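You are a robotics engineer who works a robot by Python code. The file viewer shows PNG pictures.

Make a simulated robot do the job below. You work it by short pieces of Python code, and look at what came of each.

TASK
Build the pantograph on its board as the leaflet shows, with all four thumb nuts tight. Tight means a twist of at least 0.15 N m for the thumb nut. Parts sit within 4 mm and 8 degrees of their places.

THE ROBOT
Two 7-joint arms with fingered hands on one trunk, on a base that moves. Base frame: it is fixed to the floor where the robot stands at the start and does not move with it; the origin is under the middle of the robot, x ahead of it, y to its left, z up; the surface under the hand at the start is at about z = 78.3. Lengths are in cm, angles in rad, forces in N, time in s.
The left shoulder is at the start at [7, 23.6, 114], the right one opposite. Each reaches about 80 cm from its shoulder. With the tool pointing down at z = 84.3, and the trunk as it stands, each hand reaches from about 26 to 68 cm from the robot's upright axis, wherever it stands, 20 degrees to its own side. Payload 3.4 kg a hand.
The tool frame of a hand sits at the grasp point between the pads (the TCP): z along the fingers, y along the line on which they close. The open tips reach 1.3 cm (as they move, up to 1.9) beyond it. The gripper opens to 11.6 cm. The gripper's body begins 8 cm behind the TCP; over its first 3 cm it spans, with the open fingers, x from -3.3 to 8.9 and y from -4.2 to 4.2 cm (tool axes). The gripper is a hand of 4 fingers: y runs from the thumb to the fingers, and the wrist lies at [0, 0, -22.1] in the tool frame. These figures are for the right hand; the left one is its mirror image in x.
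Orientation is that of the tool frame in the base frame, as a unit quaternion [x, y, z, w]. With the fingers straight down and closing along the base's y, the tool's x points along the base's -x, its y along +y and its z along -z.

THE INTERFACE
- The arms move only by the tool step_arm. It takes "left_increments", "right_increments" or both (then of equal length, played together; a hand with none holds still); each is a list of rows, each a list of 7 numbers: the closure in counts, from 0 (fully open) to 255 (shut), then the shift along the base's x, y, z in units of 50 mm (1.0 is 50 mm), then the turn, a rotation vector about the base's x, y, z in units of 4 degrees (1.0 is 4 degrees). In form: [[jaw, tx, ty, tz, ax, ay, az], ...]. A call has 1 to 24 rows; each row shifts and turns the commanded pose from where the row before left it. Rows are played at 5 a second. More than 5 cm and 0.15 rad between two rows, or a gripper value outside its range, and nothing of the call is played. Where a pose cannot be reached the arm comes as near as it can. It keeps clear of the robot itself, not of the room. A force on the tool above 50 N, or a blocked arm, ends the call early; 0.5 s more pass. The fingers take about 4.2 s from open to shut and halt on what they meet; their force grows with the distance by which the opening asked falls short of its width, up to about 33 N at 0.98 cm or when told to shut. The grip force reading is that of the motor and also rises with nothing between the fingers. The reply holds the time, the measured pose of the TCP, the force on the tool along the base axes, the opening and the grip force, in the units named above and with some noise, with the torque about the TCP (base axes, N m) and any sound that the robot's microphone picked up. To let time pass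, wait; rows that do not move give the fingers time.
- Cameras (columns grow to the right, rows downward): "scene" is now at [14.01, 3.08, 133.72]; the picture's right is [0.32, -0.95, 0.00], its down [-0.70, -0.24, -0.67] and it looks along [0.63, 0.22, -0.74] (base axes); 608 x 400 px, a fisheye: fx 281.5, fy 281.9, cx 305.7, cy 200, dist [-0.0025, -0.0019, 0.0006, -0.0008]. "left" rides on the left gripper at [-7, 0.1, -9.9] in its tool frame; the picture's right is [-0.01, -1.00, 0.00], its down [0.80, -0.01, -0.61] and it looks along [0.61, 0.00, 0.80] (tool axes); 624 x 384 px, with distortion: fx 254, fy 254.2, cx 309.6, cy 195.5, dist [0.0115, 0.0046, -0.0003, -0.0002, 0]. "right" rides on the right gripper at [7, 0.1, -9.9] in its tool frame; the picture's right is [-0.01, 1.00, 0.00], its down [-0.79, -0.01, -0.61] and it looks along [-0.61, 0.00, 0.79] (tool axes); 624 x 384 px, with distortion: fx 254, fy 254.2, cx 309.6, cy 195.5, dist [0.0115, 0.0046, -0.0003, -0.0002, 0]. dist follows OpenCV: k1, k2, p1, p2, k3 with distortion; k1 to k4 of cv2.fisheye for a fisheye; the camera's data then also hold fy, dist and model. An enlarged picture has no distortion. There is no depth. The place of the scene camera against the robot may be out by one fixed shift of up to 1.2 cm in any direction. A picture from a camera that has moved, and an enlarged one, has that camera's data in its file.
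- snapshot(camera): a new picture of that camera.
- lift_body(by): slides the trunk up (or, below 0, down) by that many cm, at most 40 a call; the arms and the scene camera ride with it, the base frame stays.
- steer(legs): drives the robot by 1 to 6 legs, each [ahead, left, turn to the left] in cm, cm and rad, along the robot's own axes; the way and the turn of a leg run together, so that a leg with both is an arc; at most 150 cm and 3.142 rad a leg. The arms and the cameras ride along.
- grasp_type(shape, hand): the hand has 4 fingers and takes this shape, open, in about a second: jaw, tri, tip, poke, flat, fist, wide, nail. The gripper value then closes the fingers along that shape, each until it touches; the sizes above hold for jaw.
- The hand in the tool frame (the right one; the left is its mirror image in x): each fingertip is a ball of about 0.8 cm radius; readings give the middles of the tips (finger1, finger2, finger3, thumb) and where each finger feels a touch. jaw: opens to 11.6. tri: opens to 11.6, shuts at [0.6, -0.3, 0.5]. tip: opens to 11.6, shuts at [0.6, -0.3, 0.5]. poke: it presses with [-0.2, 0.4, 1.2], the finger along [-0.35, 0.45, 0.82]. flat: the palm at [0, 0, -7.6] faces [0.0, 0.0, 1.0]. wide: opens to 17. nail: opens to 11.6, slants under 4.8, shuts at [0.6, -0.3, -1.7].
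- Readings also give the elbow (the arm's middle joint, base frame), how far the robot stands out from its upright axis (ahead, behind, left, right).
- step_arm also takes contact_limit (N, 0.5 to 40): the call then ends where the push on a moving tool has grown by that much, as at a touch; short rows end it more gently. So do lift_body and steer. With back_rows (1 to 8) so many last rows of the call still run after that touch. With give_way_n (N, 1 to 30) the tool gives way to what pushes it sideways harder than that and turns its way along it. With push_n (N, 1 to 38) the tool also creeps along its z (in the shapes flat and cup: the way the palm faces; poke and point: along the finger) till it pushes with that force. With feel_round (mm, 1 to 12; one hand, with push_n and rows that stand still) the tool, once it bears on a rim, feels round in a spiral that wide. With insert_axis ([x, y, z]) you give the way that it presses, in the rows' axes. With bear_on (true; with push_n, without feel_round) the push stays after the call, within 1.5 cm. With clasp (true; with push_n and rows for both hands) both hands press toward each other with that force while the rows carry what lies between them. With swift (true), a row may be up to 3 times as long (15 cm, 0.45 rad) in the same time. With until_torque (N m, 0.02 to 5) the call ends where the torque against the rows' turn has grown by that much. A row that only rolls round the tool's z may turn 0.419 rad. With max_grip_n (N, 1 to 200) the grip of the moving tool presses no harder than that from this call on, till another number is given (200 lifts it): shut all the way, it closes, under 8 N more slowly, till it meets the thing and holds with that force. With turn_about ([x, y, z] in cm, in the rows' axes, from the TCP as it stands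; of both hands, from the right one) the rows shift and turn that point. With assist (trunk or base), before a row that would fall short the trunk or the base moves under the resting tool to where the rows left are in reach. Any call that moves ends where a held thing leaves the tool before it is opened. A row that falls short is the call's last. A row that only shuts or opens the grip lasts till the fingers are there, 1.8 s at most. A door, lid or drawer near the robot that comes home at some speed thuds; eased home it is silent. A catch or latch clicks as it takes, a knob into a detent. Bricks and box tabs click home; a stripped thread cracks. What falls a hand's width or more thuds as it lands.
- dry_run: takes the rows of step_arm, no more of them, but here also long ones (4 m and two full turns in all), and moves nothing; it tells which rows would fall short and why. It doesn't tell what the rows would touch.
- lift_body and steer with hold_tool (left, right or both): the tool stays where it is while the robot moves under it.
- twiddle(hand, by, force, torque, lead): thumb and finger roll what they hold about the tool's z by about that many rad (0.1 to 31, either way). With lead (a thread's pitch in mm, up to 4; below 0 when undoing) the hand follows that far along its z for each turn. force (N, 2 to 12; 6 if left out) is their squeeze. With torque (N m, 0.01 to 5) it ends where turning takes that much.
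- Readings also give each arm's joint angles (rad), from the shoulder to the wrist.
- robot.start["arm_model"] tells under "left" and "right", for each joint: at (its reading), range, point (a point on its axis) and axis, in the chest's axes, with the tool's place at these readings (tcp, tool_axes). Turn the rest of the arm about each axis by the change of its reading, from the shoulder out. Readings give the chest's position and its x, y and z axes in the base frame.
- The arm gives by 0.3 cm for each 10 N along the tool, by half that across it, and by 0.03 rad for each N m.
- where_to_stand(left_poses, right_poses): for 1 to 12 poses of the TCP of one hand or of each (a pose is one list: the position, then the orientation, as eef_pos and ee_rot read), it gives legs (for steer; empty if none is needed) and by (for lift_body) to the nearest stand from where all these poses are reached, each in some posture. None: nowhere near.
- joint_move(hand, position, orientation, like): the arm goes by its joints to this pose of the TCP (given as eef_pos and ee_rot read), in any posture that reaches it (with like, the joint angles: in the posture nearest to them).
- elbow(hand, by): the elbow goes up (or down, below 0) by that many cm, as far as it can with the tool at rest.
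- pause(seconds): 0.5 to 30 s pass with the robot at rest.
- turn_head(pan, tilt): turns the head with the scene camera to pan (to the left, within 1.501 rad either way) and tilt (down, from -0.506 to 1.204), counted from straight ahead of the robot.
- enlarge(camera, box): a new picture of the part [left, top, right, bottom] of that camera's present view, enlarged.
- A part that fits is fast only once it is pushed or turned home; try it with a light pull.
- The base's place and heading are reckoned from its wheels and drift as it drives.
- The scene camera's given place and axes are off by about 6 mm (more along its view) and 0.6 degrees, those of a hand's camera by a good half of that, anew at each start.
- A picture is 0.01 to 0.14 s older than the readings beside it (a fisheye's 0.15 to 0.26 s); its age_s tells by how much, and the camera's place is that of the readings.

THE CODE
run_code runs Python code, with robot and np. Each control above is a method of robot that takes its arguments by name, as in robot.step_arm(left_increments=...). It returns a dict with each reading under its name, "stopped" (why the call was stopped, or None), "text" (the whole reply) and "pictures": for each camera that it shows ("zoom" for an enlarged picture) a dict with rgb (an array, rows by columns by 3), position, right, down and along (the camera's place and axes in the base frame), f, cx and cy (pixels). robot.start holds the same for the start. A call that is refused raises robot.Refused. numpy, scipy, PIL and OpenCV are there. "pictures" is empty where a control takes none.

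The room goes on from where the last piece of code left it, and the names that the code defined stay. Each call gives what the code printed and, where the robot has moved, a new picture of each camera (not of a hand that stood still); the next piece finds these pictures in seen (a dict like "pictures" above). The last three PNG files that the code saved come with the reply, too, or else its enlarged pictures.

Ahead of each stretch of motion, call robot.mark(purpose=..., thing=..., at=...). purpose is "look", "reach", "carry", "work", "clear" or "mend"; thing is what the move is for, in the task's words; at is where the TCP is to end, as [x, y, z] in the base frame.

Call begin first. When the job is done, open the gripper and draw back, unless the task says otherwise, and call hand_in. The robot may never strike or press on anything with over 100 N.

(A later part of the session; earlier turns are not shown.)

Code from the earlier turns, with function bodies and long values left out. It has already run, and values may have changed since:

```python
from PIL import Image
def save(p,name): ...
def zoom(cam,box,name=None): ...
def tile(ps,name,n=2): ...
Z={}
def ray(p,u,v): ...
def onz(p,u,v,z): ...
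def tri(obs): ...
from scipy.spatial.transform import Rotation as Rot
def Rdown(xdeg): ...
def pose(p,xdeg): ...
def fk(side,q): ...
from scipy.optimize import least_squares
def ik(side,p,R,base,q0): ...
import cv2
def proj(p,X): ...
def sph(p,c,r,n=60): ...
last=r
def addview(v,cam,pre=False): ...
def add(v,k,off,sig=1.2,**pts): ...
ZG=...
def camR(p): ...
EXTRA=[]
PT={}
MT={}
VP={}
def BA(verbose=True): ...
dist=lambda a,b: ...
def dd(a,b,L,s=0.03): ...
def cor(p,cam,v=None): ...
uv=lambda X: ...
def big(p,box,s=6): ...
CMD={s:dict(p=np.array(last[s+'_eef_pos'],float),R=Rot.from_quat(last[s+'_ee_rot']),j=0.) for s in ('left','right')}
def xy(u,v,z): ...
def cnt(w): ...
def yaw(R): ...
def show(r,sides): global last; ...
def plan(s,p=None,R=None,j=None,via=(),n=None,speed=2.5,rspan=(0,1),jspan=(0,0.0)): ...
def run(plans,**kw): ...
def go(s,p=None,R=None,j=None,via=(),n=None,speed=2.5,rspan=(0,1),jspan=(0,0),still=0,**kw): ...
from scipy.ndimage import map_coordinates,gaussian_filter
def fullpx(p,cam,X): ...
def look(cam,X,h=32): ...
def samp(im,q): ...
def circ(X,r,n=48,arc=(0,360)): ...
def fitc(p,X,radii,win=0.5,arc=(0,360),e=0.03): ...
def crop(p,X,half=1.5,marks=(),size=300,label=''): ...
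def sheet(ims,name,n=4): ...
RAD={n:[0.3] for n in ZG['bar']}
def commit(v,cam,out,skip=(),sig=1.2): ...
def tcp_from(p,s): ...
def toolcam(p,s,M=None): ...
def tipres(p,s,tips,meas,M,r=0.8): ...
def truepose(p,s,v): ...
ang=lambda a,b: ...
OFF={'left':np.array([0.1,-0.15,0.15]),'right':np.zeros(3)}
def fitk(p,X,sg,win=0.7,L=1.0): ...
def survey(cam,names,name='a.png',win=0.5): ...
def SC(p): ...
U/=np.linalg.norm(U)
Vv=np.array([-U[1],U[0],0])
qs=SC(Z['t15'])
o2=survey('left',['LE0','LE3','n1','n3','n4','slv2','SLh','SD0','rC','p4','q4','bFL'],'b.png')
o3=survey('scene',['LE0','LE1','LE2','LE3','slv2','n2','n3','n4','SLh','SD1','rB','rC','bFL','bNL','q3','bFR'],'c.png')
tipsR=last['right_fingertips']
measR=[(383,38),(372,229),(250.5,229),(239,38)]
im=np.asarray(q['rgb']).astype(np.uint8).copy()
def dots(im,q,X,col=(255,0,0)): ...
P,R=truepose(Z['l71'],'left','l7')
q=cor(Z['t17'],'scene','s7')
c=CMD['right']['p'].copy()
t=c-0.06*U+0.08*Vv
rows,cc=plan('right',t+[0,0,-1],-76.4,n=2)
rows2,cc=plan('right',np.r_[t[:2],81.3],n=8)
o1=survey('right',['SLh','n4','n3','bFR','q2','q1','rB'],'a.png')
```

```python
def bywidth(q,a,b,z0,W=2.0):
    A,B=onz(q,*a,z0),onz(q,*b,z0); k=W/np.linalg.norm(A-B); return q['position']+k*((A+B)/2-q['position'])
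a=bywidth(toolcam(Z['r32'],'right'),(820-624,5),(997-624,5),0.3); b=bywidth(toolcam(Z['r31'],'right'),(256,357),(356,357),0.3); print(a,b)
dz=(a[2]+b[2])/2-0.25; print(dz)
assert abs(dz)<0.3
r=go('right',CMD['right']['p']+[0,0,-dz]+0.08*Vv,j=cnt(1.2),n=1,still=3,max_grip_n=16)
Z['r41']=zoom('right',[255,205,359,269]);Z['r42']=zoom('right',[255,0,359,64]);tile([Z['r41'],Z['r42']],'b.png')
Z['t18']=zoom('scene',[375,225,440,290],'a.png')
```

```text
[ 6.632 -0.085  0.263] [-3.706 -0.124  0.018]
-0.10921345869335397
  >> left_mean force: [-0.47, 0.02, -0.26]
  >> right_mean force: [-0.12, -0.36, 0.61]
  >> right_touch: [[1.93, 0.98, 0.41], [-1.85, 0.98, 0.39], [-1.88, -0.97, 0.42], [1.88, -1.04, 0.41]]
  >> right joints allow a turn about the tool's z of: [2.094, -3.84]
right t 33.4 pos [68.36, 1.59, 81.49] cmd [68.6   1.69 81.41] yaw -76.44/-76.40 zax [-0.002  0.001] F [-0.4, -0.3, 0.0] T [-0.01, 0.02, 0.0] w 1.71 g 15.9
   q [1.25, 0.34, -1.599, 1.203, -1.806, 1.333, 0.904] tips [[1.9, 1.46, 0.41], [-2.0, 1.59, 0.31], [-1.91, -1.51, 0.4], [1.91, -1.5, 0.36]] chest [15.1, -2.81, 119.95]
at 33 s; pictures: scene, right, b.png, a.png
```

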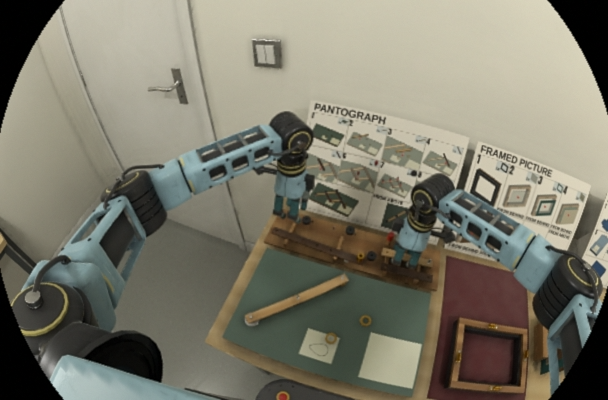

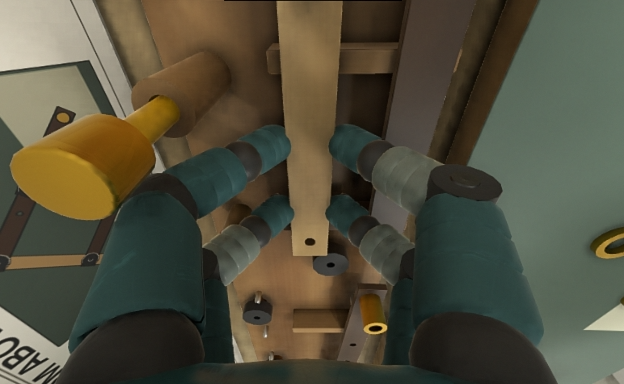

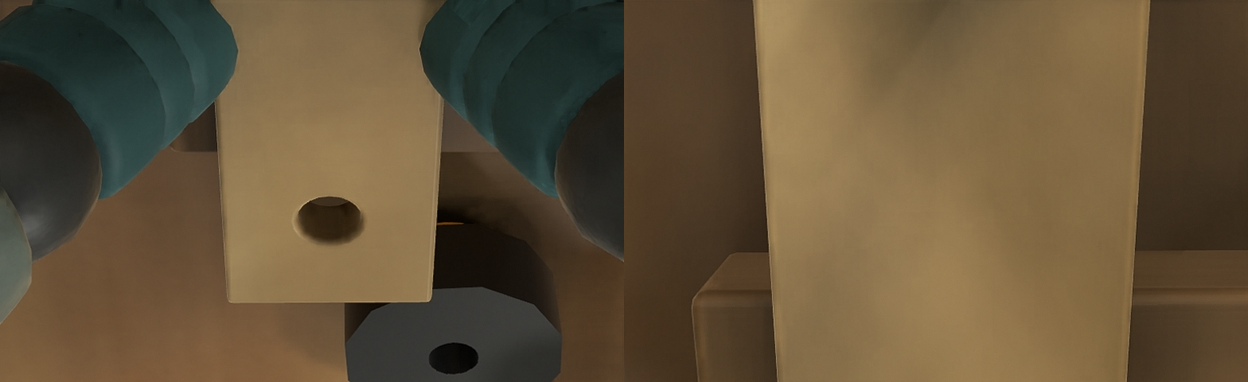

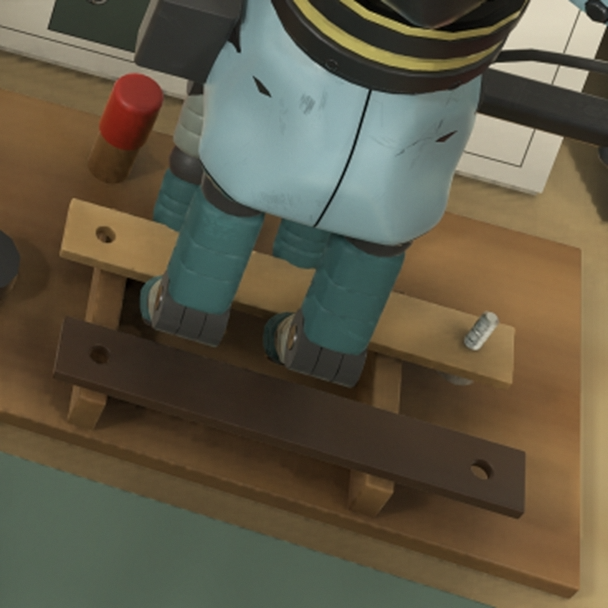

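```python
hT=onz(toolcam(Z['r41'],'right'),329,220,0.3); eT=bywidth(toolcam(Z['r42'],'right'),(754-624,5),(1150-624,5),0.3); print(hT,eT,ang(hT,eT),bywidth(toolcam(Z['r41'],'right'),(222,220),(436,220),0.3))
dCB=(PT['rB']-PT['rC'])/8.5; dCB[2]=0; Tp=PT['rC']-2.5*dCB; aCB=ang(PT['rC'],PT['rB'])
OFF['right']=np.array([-0.12,-0.05,0.03])
Rt=Rdown(aCB+ang(hT,eT)+0.1)
tp=np.r_[Tp[:2],82.6]-Rt.apply(hT)-OFF['right']; print(tp,aCB)
c=CMD['right']['p']
robot.mark(purpose="carry",thing="short light bar",at=(tp-[0,0,1.1]).round(1).tolist())
r=go('right',tp,Rt,via=[c+[0,0,5.5],tp+[0,0,3.5]],n=17,rspan=(0.28,0.92))
Z['r51']=zoom('right',[255,205,359,269]);Z['r52']=zoom('right',[255,0,359,64]);tile([Z['r51'],Z['r52']],'b.png')
Z['t19']=zoom('scene',[305,290,385,365],'c.png')
o1=survey('right',['p1','p3','p4','q1','q4','bNL','Obase','rB'],'a.png')
```

```text
[-4.098 -0.018  0.3  ] [6.656 0.062 0.178] 0.4265642892420643 [-3.972 -0.017  0.185]
[43.598  5.937 82.87 ] -31.60708139613261
  >> right_touch: [[1.88, 0.91, 0.35], [-1.92, 1.07, 0.42], [-1.91, -1.01, 0.43], [1.9, -0.99, 0.38]]
  >> right joints allow a turn about the tool's z of: [2.618, -4.014]
right t 37.4 pos [43.46, 5.78, 82.95] cmd [43.6   5.94 82.87] yaw -31.10/-31.08 zax [-0.005 -0.003] F [-0.1, 0.1, 1.0] T [0.02, -0.02, 0.01] w 1.71 g 15.8
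   q [1.25, 0.278, -1.785, 1.963, -1.976, 1.419, 0.967] tips [[1.9, 1.46, 0.41], [-2.0, 1.59, 0.31], [-1.91, -1.51, 0.4], [1.91, -1.5, 0.36]] chest [14.95, -2.79, 119.84]
p1 [41.521 12.66  80.075] d [-0.082  0.648] score 1.27
p3 [37.437  3.917 80.081] d [0.049 0.118] score 1.66
p4 [35.812 10.773 80.08 ] d [0.051 0.152] score 1.53
q4 [37.747 -2.243 80.074] d [0.018 0.131] score 2.15
bNL [28.932 25.263 80.074] d [-0.102 -0.702] score 0.40
Obase [36.607 22.988 80.34 ] d [ 0.243 -0.163] score 0.70
at 37 s; pictures: scene, right, b.png, c.png, a.png
```

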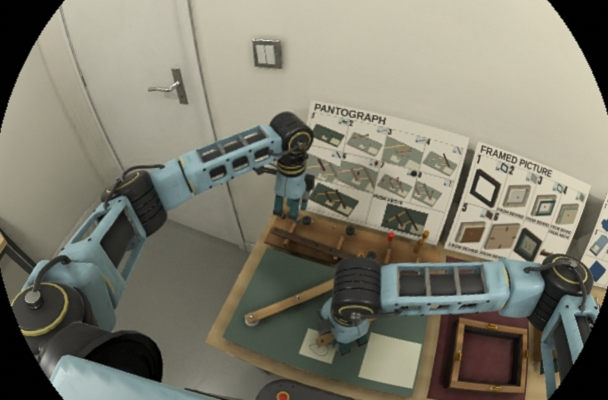

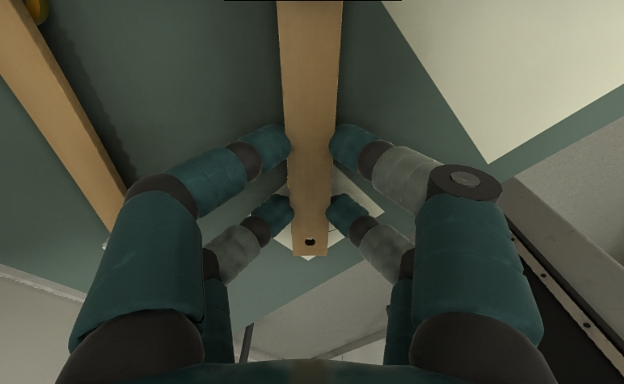

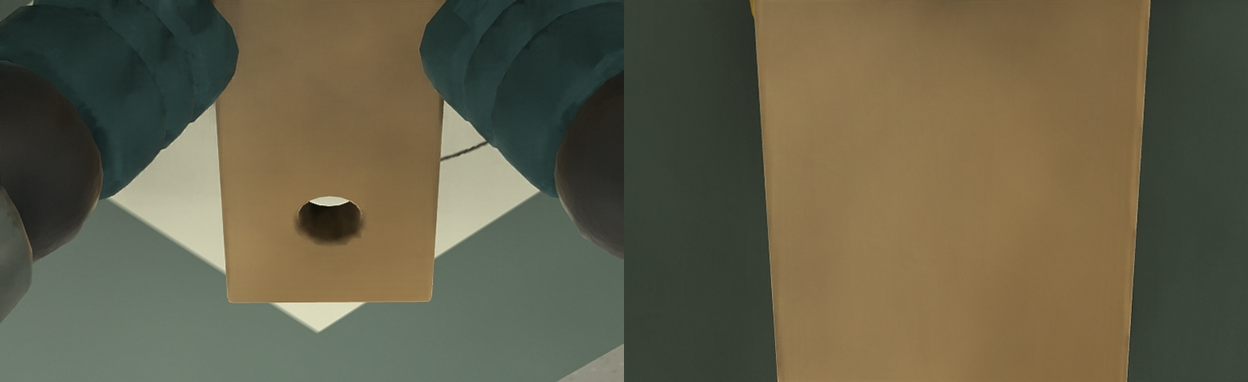

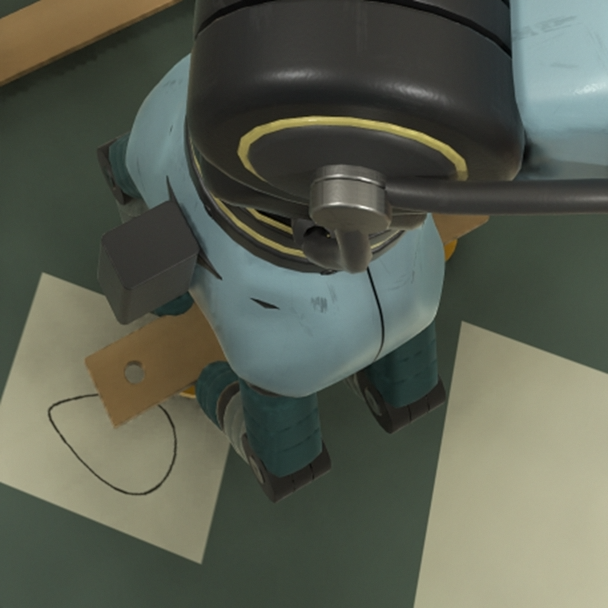

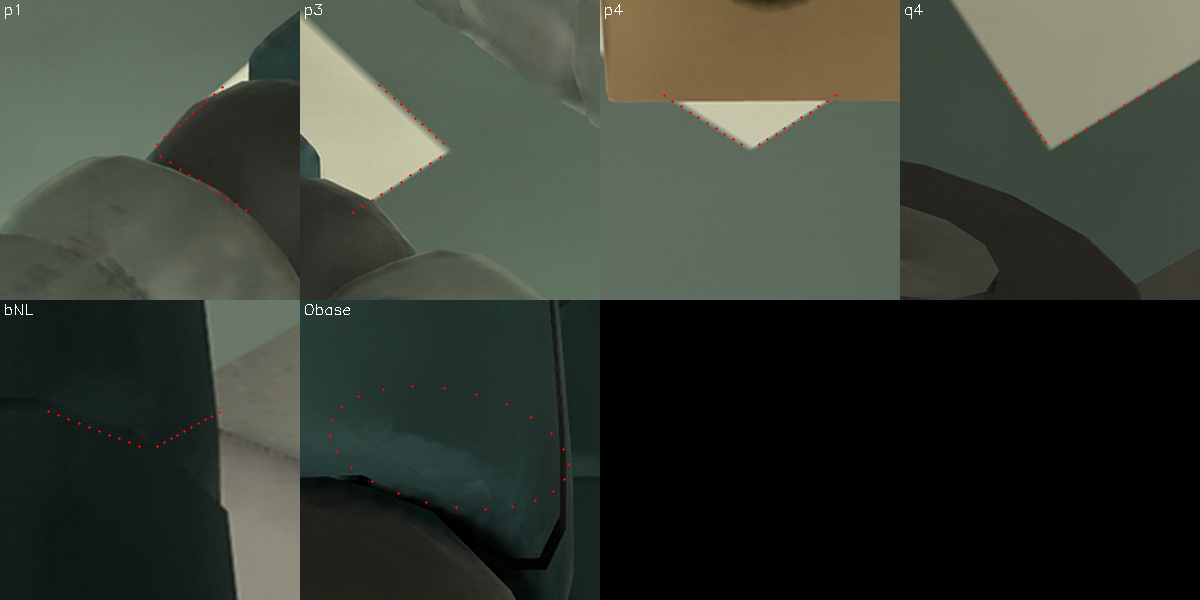

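```python
def localize(v,cam,out,skip=(),lines=(),extra=()):
    ob=[(p,q,PT[n]) for n,(p,q,X) in out.items() if n not in skip]+list(extra)
    def f(x):
        VP[v]=x; res=[(proj(cor(p,cam,v),X)[0]-q)/1.5 for p,q,X in ob]
        res+=[[((onz(cor(p,cam,v),*q,X[2])-X)@nrm)/0.012] for p,q,X,nrm in lines]
        return np.r_[np.concatenate(res),x/np.array([.12,.12,.12,.002,.002,.002])]
    s=least_squares(f,np.zeros(6),loss='soft_l1',x_scale='jac'); VP[v]=s.x; print(v,'res',s.fun[:-6].round(1),'corr',s.x[:3],np.degrees(s.x[3:]))
Z['r53']=zoom('right',[340,0,444,64]);Z['r54']=zoom('right',[50,210,154,274]);Z['r55']=zoom('right',[0,0,104,64]);tile([Z['r53'],Z['r54'],Z['r55'],Z['r52']],'b.png')
o3=survey('scene',['p1','p3','p4','q1','q4','q3','bNL','bFL','slv2','n3'],'a.png'); localize('s8','scene',o3)
Z['t20']=zoom('scene',[303,320,348,365]);Z['t21']=zoom('scene',[345,295,390,340]);tile([Z['t20'],Z['t21']],'c.png')
```

```text
p1 [41.509 12.024 80.075] d [-0.094  0.012] score 1.60
p3 [37.28   3.793 80.081] d [-0.108 -0.006] score 1.61
p4 [35.652 10.626 80.08 ] d [-0.108  0.005] score 1.71
q1 [47.557 -0.006 80.083] d [-0.091  0.02 ] score 1.59
q4 [37.61  -2.377 80.074] d [-0.119 -0.002] score 1.81
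q3 [ 40.369 -13.978  80.077] d [-0.111 -0.021] score 1.71
bNL [28.904 25.992 80.074] d [-0.13   0.027] score 1.10
bFL [53.226 31.81  80.067] d [-0.064  0.007] score 1.04
slv2 [61.881 10.466 83.1  ] d [-0.072  0.004] score 3.04
n3 [69.356 16.719 80.212] d [-0.056  0.003] score 2.88
s8 res [-0.   0.2 -0.2 -0.1 -0.1 -0.1  0.6  0.6  0.3 -0.3 -0.  -0.1  0.3 -0.5 -0.7  0.1 -0.1  0.2 -0.2  0.2] corr [ 0.098  0.005 -0.071] [-0.007 -0.021  0.011]
at 37 s; pictures: b.png, a.png, c.png
```

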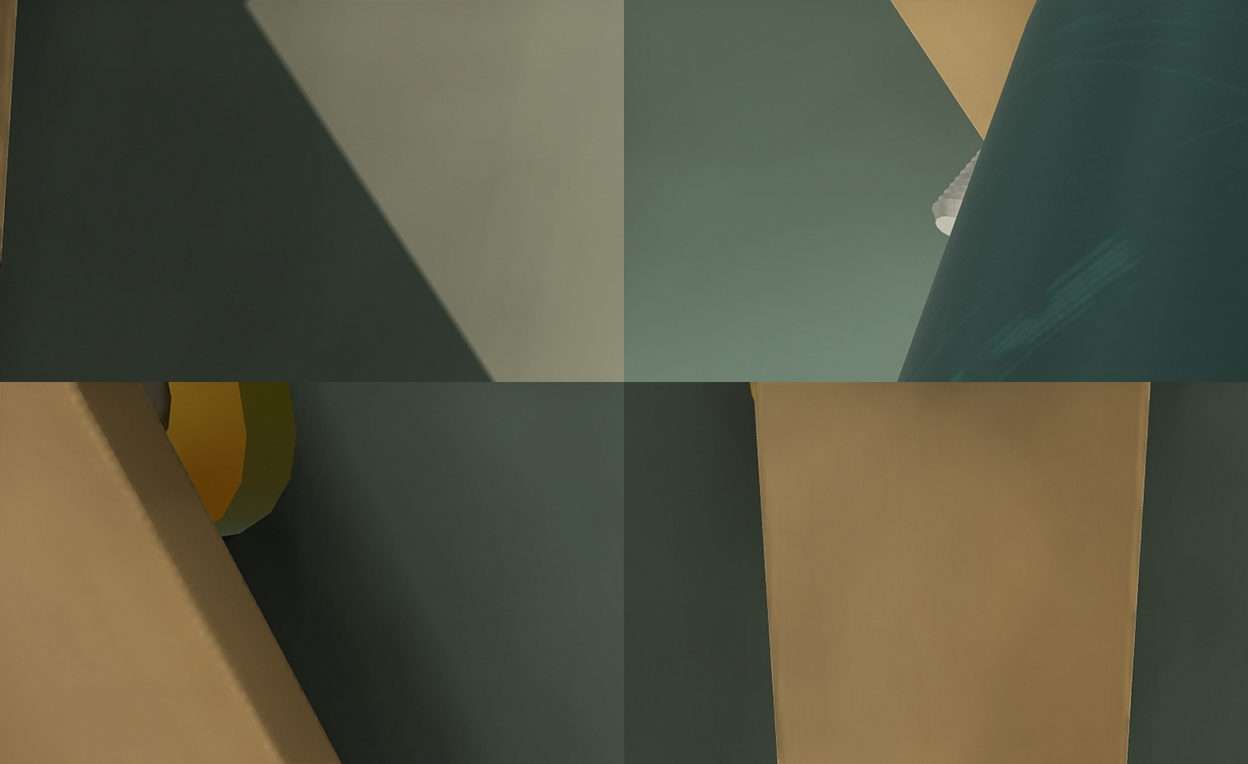

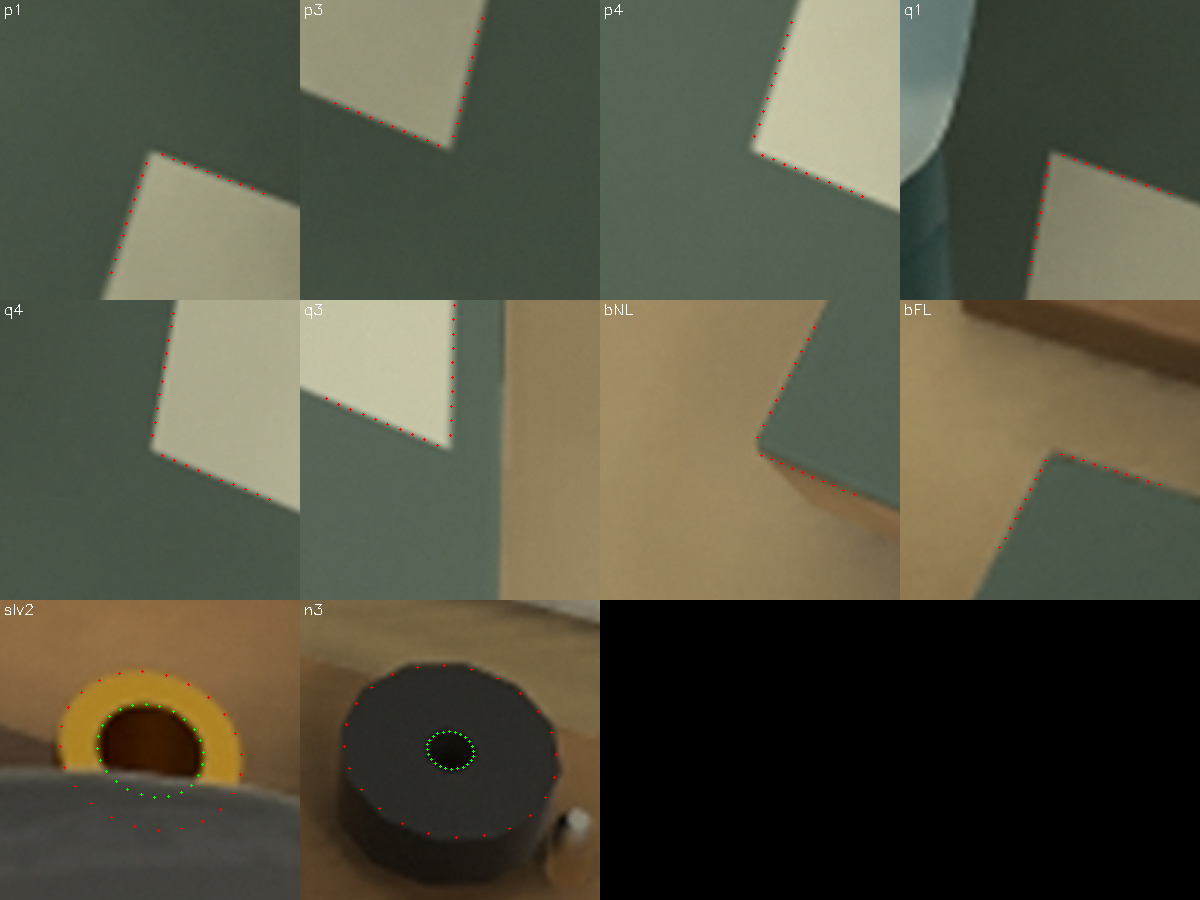

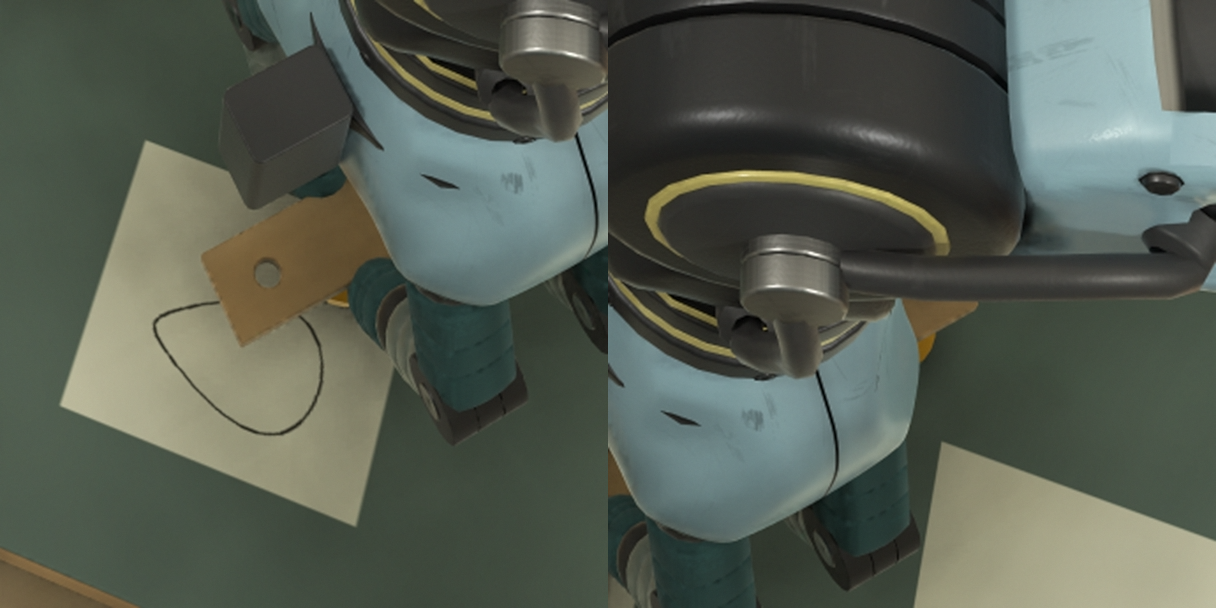

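```python
localize('r5','right',o1,skip=('p1','bNL','Obase'),lines=[(Z['r53'],(493,380),PT['q1'],U)],extra=[(Z['r53'],np.array([245,3]),PT['q1'])])
P,R=truepose(Z['r51'],'right','r5'); print(P,yaw(R),R.as_matrix()[:,2],'off',P-CMD['right']['p'])
H=tri([(cor(Z['r51'],'right','r5'),329,220),(cor(Z['t20'],'scene','s8'),267,273)]); print(H,R.inv().apply(H[0]-P))
H=H[0]; E=bywidth(cor(Z['r52'],'right','r5'),(755-624,5),(1150-624,5),82.6); print(E,ang(H,E),aCB,'T',Tp)
nrm=np.array([-dCB[1],dCB[0],0]); print('hole off',(H-Tp)@dCB,(H-Tp)@nrm,'end lateral',(E-Tp)@nrm)
K=onz(cor(Z['t21'],'scene','s8'),978-608,307,H[2]+0.05); print('corner',(K-Tp)@dCB,(K-Tp)@nrm)
```

```text
r5 res [-0.6  1.1  1.1  0.  -0.4 -0.4  0.  -0.  -0.5] corr [-0.032 -0.129  0.001] [ 0.014 -0.001  0.043]
[43.411  5.792 82.958] -31.030748710806343 [-0.002 -0.001 -1.   ] off [-0.187 -0.146  0.088]
(array([40.07,  7.81, 82.84]), [0.01, 0.01]) [-3.903 -0.008  0.123]
[49.08   2.305 82.749] -31.425108428465887 -31.60708139613261 T [39.978  8.018 80.477]
hole off 0.18778843092587583 -0.12902411475040046 end lateral -0.09549257181333343
corner 12.330991481654642 -1.1348016924386681
at 37 s; pictures: none, as the robot has not moved
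```

```python
def lower(s,shift,depth,drop=0.4,dyaw=0,about=None,step=0.2,limit=3,n0=2):
    c=CMD[s]; Rz=Rot.from_euler('z',dyaw,degrees=True); h=c['p'] if about is None else np.array(about)
    p1=h+Rz.apply(c['p']-h)+np.r_[shift[:2],-drop]
    rows,cc=plan(s,p1,Rz*c['R'],n=n0); n=int(np.ceil((depth-drop)/step))
    rows+=[[cc['j'],0,0,-(depth-drop)/n/5,0,0,0]]*n; cc['p']=p1+[0,0,drop-depth]
    r=run({s:(rows,cc)},contact_limit=limit)
    if r['stopped']: CMD[s]['p']=np.r_[p1[:2],r[s+'_eef_pos'][2]-OFF[s][2]]
    return r
r=lower('right',-0.17*dCB+0.12*nrm,1.6)
Z['r61']=zoom('right',[255,205,359,269]);Z['r62']=zoom('right',[255,0,359,64]);tile([Z['r61'],Z['r62']],'b.png')
Z['t22']=zoom('scene',[303,320,348,365]);Z['t23']=zoom('scene',[345,295,390,340]);tile([Z['t22'],Z['t23']],'c.png')
o1=survey('right',['p3','p4','q4'],'a.png')
```

```text
STOPPED stopped in row 9 (right hand): the force on the tool changed by as much as was asked; the commanded pose now lies on the row's line, as far along as the tool got
  >> right_touch: [[1.95, 1.03, 0.43], [-1.94, 0.96, 0.44], [-1.88, -0.99, 0.41], [1.89, -1.01, 0.41]]
  >> right joints allow a turn about the tool's z of: [2.618, -4.014]
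  >> stopped in row 9 (right hand): the force on the tool changed by as much as was asked; the commanded pose now lies on the row's line, as far along as the tool got
right t 39.9 pos [43.29, 6.03, 81.86] cmd [43.29  6.03 81.86] yaw -31.10/-31.08 zax [-0.004 -0.001] F [0.2, -0.6, 0.9] T [0.02, 0.01, -0.02] w 1.72 g 15.6
   q [1.229, 0.265, -1.805, 1.936, -2.0, 1.4, 0.963] tips [[1.9, 1.46, 0.41], [-2.0, 1.59, 0.31], [-1.91, -1.51, 0.4], [1.91, -1.5, 0.36]] chest [14.96, -2.78, 119.83]
p3 [37.535  4.463 80.081] d [0.147 0.664] score 1.22
p4 [35.653 10.718 80.08 ] d [-0.107  0.096] score 1.75
q4 [37.602 -2.258 80.074] d [-0.126  0.116] score 2.19
at 40 s; pictures: scene, right, b.png, c.png, a.png
```

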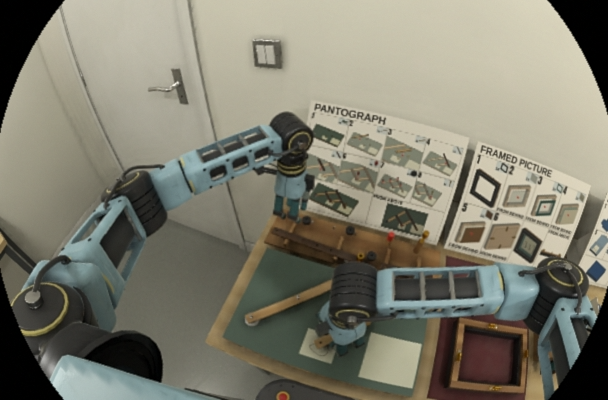

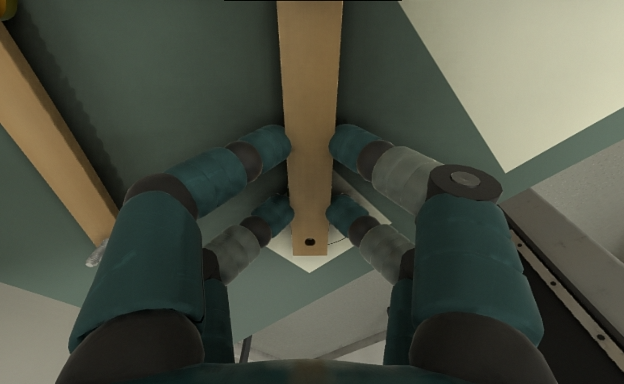

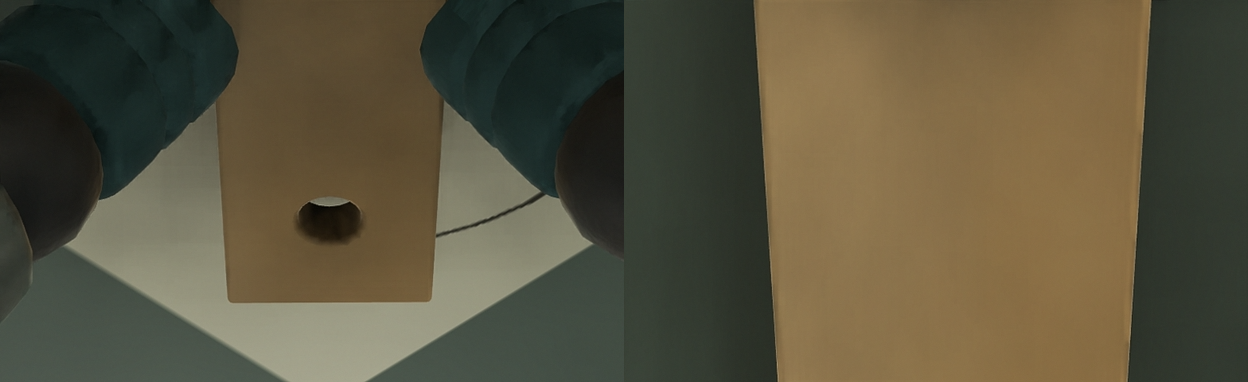

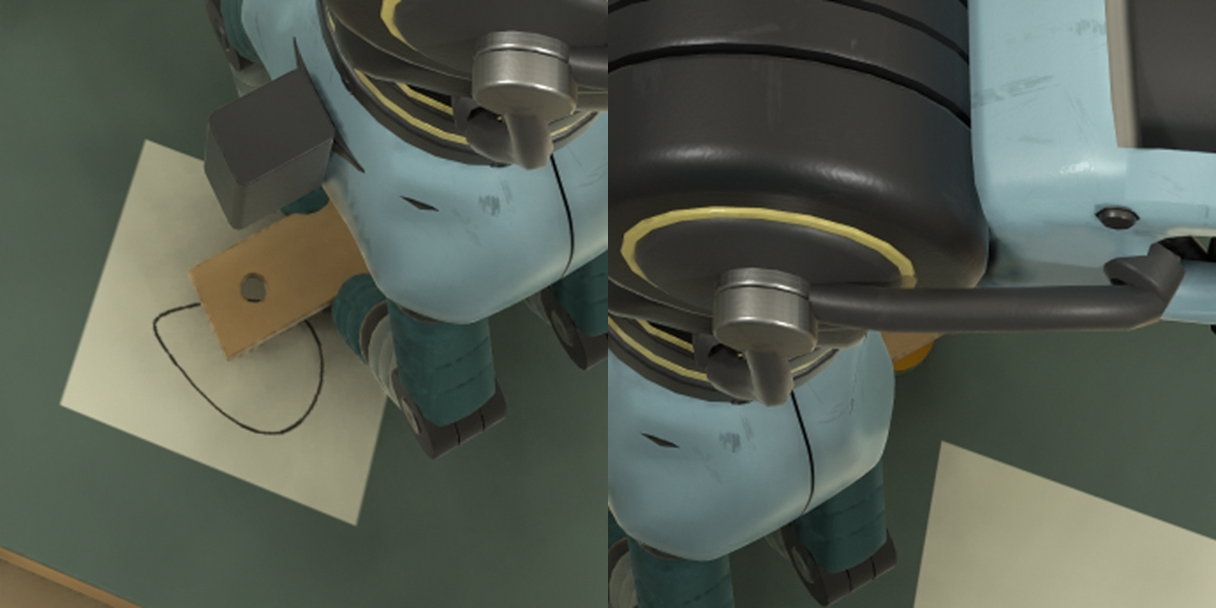

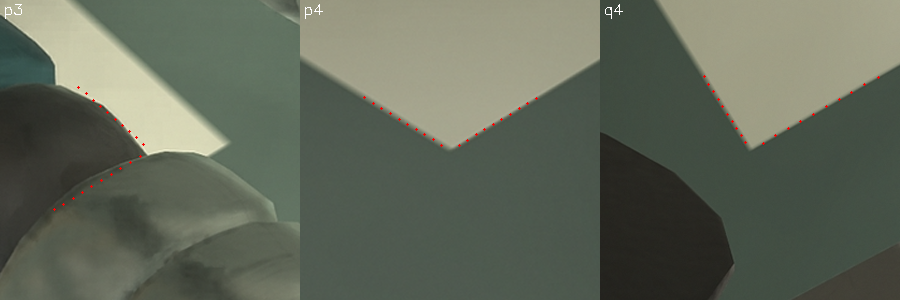

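```python
def fitline(cam,X,t,nr,L=0.6,win=0.5):
    p=look(cam,X); q=cor(p,cam); im=gaussian_filter(np.sqrt(np.asarray(p['rgb']).astype(float)),(0.7,0.7,0)); P=X+np.linspace(-L,L,25)[:,None]*t
    g=np.arange(-win,win,0.005); s=np.array([np.linalg.norm(samp(im,proj(q,P+(d+.025)*nr))-samp(im,proj(q,P+(d-.025)*nr)),axis=1).mean() for d in g])
    d=g[s.argmax()]; print('line',d.round(3),s.max().round(2)); return (p,proj(q,X+d*nr)[0],X,nr)
ln=[fitline('right',PT['q1']-1.2*Vv,Vv,U),fitline('right',PT['q4']+3*U,U,Vv),fitline('right',PT['p4']+2.5*Vv,Vv,U)]
localize('r6','right',o1,skip=('p3',),lines=ln)
o3=survey('scene',['p1','p3','p4','q1','q4','q3','bNL','bFL','n3'],'x.png'); localize('s9','scene',o3)
P,R=truepose(Z['r61'],'right','r6'); print(P,yaw(R),R.as_matrix()[:,2])
H=tri([(cor(Z['r61'],'right','r6'),329,220),(cor(Z['t22'],'scene','s9'),253.5,287)]); print(H,R.inv().apply(H[0]-P))
H=H[0]; E=bywidth(cor(Z['r62'],'right','r6'),(754.5-624,5),(1151-624,5),82.6); print(E,ang(H,E))
print('hole off',(H-Tp)@dCB,(H-Tp)@nrm,'end lateral',(E-Tp)@nrm)
Z['r63']=zoom('right',[40,225,144,289],'a.png')
import os; os.remove('x.png')
```

```text
line -0.155 5.91
line -0.09 6.1
line -0.115 3.76
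r6 res [ 0.2  0.1 -0.4 -0.2 -0.5  0.   0.2] corr [ 0.134 -0.124  0.026] [ 0.038 -0.027 -0.015]
p1 [41.527 12.036 80.075] d [-0.076  0.023] score 1.59
p3 [37.299  3.808 80.081] d [-0.089  0.009] score 1.63
p4 [35.672 10.64  80.08 ] d [-0.089  0.019] score 1.71
q1 [47.574  0.009 80.083] d [-0.075  0.035] score 1.61
q4 [37.63  -2.361 80.074] d [-0.099  0.013] score 1.81
q3 [ 40.389 -13.96   80.077] d [-0.091 -0.003] score 1.71
bNL [28.928 25.999 80.074] d [-0.106  0.034] score 1.10
bFL [53.24  31.813 80.067] d [-0.051  0.01 ] score 1.04
n3 [69.358 16.728 80.212] d [-0.054  0.013] score 2.91
s9 res [-0.   0.2 -0.1 -0.1 -0.  -0.1  0.6  0.6  0.2 -0.2 -0.1 -0.1  0.3 -0.4 -0.7  0.1 -0.2  0.2] corr [ 0.072 -0.006 -0.051] [-0.009 -0.024  0.011]
[43.283  5.978 81.7  ] -31.045490817273112 [-0.003 -0.    -1.   ]
(array([39.92,  8.01, 81.56]), [0.01, 0.01]) [-3.929 -0.007  0.148]
[48.951  2.489 81.521] -31.440167985763352
hole off -0.04474469980148926 -0.037318934616325704 end lateral -0.0064877956235690855
at 40 s; pictures: a.png
```

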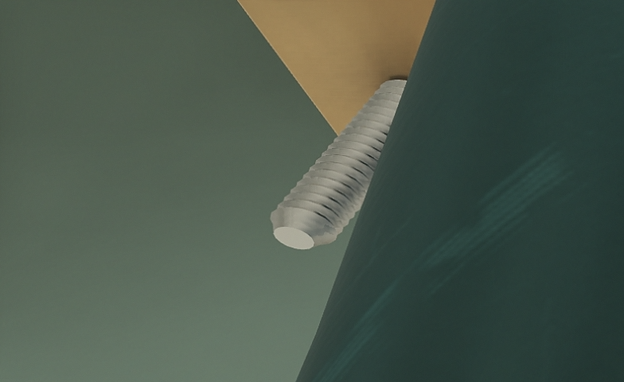

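```python
qs=cor(Z['t18'],'scene'); PT['SE0']=onz(qs,99,354,81.1)+[0.09,0,0]; PT['SE1']=onz(qs,482,469,81.1)+[0.09,0,0]; RAD['SE0']=RAD['SE1']=[0.3]; print(uv(PT['SE0']),uv(PT['SE1']))
CMD['right']['p'][2]=81.62
c=CMD['right']['p'].copy(); gr=PT['SE0']+8.5*U; gr[2]=89
robot.mark(purpose="clear",thing="short light bar",at=gr.round(1).tolist())
r=go('right',j=cnt(2.7),n=1)
r=go('right',gr,ang(PT['SE0'],PT['SE1']),j=cnt(3.2),jspan=(0.3,0.5),via=[c+[0,0,6]],n=14,rspan=(0.15,1))
o3=survey('scene',['p1','q1','q3','bNL','bFL','n2','n3','n4','LE0','LE2','LE3','slv2','SE0'],'a.png'); localize('s10','scene',o3,skip=('SE0',))
```

```text
[10.834 62.785 81.1  ] [21.855 62.79  81.1  ]
  >> left_mean force: [0.05, 0.18, -0.21]
  >> right_mean force: [0.0, -0.07, 0.61]
  >> right joints allow a turn about the tool's z of: [2.618, -4.014]
right t 41.0 pos [43.27, 6.03, 81.82] cmd [43.52  6.13 81.62] yaw -31.10/-31.08 zax [-0.004 -0.001] F [0.2, -0.7, -0.1] T [0.0, 0.0, 0.01] w 2.73 g 0.1
   q [1.229, 0.265, -1.806, 1.936, -2.002, 1.4, 0.963] tips [[1.84, 2.13, 0.42], [-1.96, 2.2, 0.32], [-1.92, -2.12, 0.46], [1.97, -1.96, 0.42]] chest [14.95, -2.79, 119.84]
  >> right joints allow a turn about the tool's z of: [1.92, -4.014]
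right t 44.3 pos [65.38, -4.35, 88.97] cmd [65.56 -4.22 89.  ] yaw -76.68/-76.55 zax [-0.005  0.004] F [-0.1, 0.0, 0.1] T [-0.02, 0.01, -0.01] w 3.37 g 0.1
   q [1.347, 0.646, -1.548, 1.644, -1.754, 1.47, 1.018] tips [[1.87, 2.46, 0.38], [-1.81, 2.41, 0.35], [-1.83, -2.41, 0.41], [1.9, -2.41, 0.38]] chest [15.07, -2.87, 120.13]
p1 [41.511 12.025 80.075] d [-0.092  0.013] score 1.63
q1 [47.558 -0.006 80.083] d [-0.091  0.02 ] score 1.65
q3 [ 40.37  -13.976  80.077] d [-0.11  -0.018] score 1.72
bNL [28.908 25.99  80.074] d [-0.127  0.025] score 1.09
bFL [53.231 31.815 80.067] d [-0.059  0.012] score 0.98
n2 [66.07  28.265 80.197] d [-0.078 -0.005] score 2.82
n3 [69.356 16.722 80.212] d [-0.057  0.006] score 2.86
n4 [65.255  8.502 80.203] d [-0.075  0.003] score 2.97
LE0 [58.153 32.166 81.102] d [-0.044  0.023] score 1.18
LE2 [60.021 21.314 81.098] d [-0.074  0.015] score 1.19
LE3 [60.631 17.687 81.1  ] d [-0.077 -0.002] score 1.27
slv2 [61.876 10.466 83.1  ] d [-0.077  0.004] score 4.23
SE0 [63.475  4.002 81.1  ] d [-0.109 -0.044] score 1.46
s10 res [ 0.   0.1  0.6  0.4 -0.1 -0.2  0.4 -0.8 -0.5  0.1 -0.2 -0.3 -0.1  0.3  0.1  0.1 -0.3  0.4  0.1  0.  -0.2 -0.1  0.1  0. ] corr [ 0.082  0.    -0.066] [-0.007 -0.028  0.021]
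at 44 s; pictures: scene, right, a.png
```

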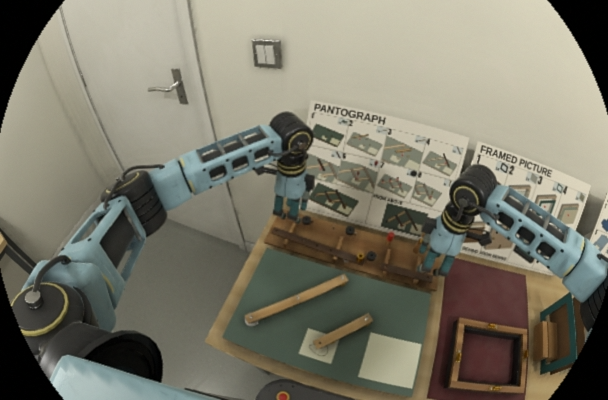

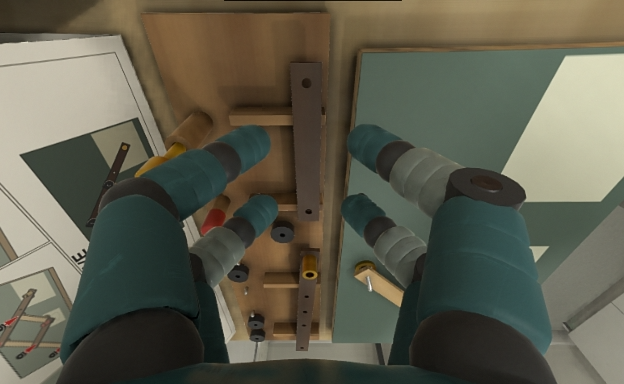

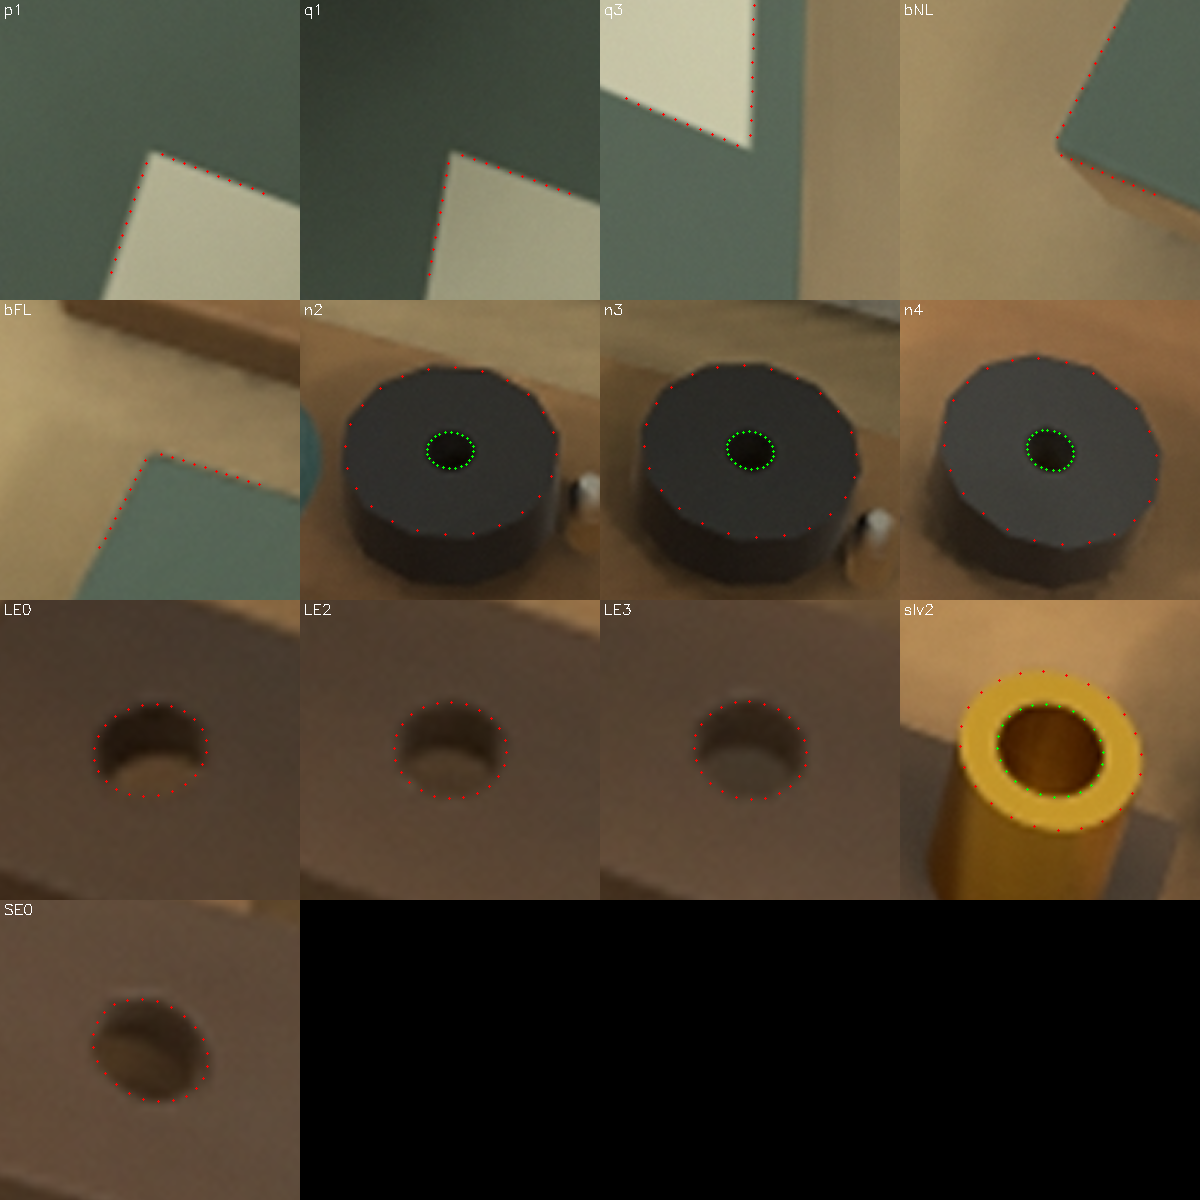

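```python
o1=survey('right',['SE0','SE1','n4','n2','n1','slv2','LE0','LE2','bFR','q2'],'a.png')
PT['Atip']=np.r_[PT['rA'][:2]+[0,-0.1],83.2];PT['Btip']=np.r_[PT['rB'][:2],83.2];PT['Mtip']=np.r_[45.72,17.3,83.2];PT['T']=np.r_[Tp[:2],81.5];RAD['T']=[0.3]
for n in ('Atip','Btip','Mtip','Otip'): RAD[n]=[0.15]
o3b=survey('scene',['Atip','Btip','Mtip','Otip','T'],'b.png',win=0.25)
o1b=survey('right',['Atip'],'c.png',win=0.3); im1=np.array(Image.open('c.png'))
o2b=survey('left',['Mtip','LE0','n1','n3','n4','p4','bFL'],'c.png',win=0.3); im2=np.array(Image.open('c.png')); im2[300:,900:]=im1; Image.fromarray(im2).save('c.png')
q=cor(Z['l71'],'left','l7'); print('support',uv(onz(q,47,279,80.7)),uv(onz(q,48,318,80.7)),uv(onz(q,385,281,80.7)),uv(onz(q,383,322,80.7)))
```

```text
SE0 [63.608  3.998 81.1  ] d [ 0.024 -0.048] score 2.06
SE1 [66.135 -6.639 81.1  ] d [-0.014  0.035] score 1.33
n4 [65.365  8.489 80.203] d [ 0.035 -0.01 ] score 3.70
n2 [66.18  28.196 80.197] d [ 0.033 -0.075] score 3.25
n1 [65.534 32.582 80.209] d [ 0.062 -0.088] score 3.48
slv2 [62.014 10.446 83.1  ] d [ 0.061 -0.016] score 5.40
LE0 [58.327 32.07  81.102] d [ 0.129 -0.073] score 2.03
LE2 [60.171 21.253 81.098] d [ 0.076 -0.046] score 1.97
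bFR [63.045 -8.983 80.076] d [0.043 0.013] score 1.48
q2 [ 50.465 -11.536  80.077] d [0.055 0.055] score 1.92
Atip [55.002 11.536 83.2  ] d [-0.111  0.013] score 1.49
Btip [49.186  2.295 83.2  ] d [-0.159  0.041] score 1.83
Mtip [45.641 17.318 83.2  ] d [-0.079  0.018] score 1.52
Otip [36.271 23.144 82.695] d [-0.098 -0.01 ] score 1.55
T [39.811  8.035 81.5  ] d [-0.166  0.017] score 1.58
Atip [55.176 11.525 83.2  ] d [0.063 0.002] score 2.29
Mtip [45.611 17.306 83.2  ] d [-0.109  0.006] score 1.97
LE0 [58.111 32.139 81.102] d [-0.087 -0.004] score 1.66
n1 [65.389 32.672 80.209] d [-0.084  0.002] score 2.64
n3 [69.285 16.724 80.212] d [-0.127  0.008] score 3.85
n4 [65.212  8.518 80.203] d [-0.118  0.019] score 3.59
p4 [35.573 10.564 80.08 ] d [-0.188 -0.057] score 1.72
bFL [53.211 31.807 80.067] d [-0.079  0.004] score 1.46
support [-15.059  61.597  80.7  ] [-14.242  61.468  80.7  ] [-15.098  68.373  80.7  ] [-14.24   68.378  80.7  ]
at 44 s; pictures: a.png, b.png, c.png
```

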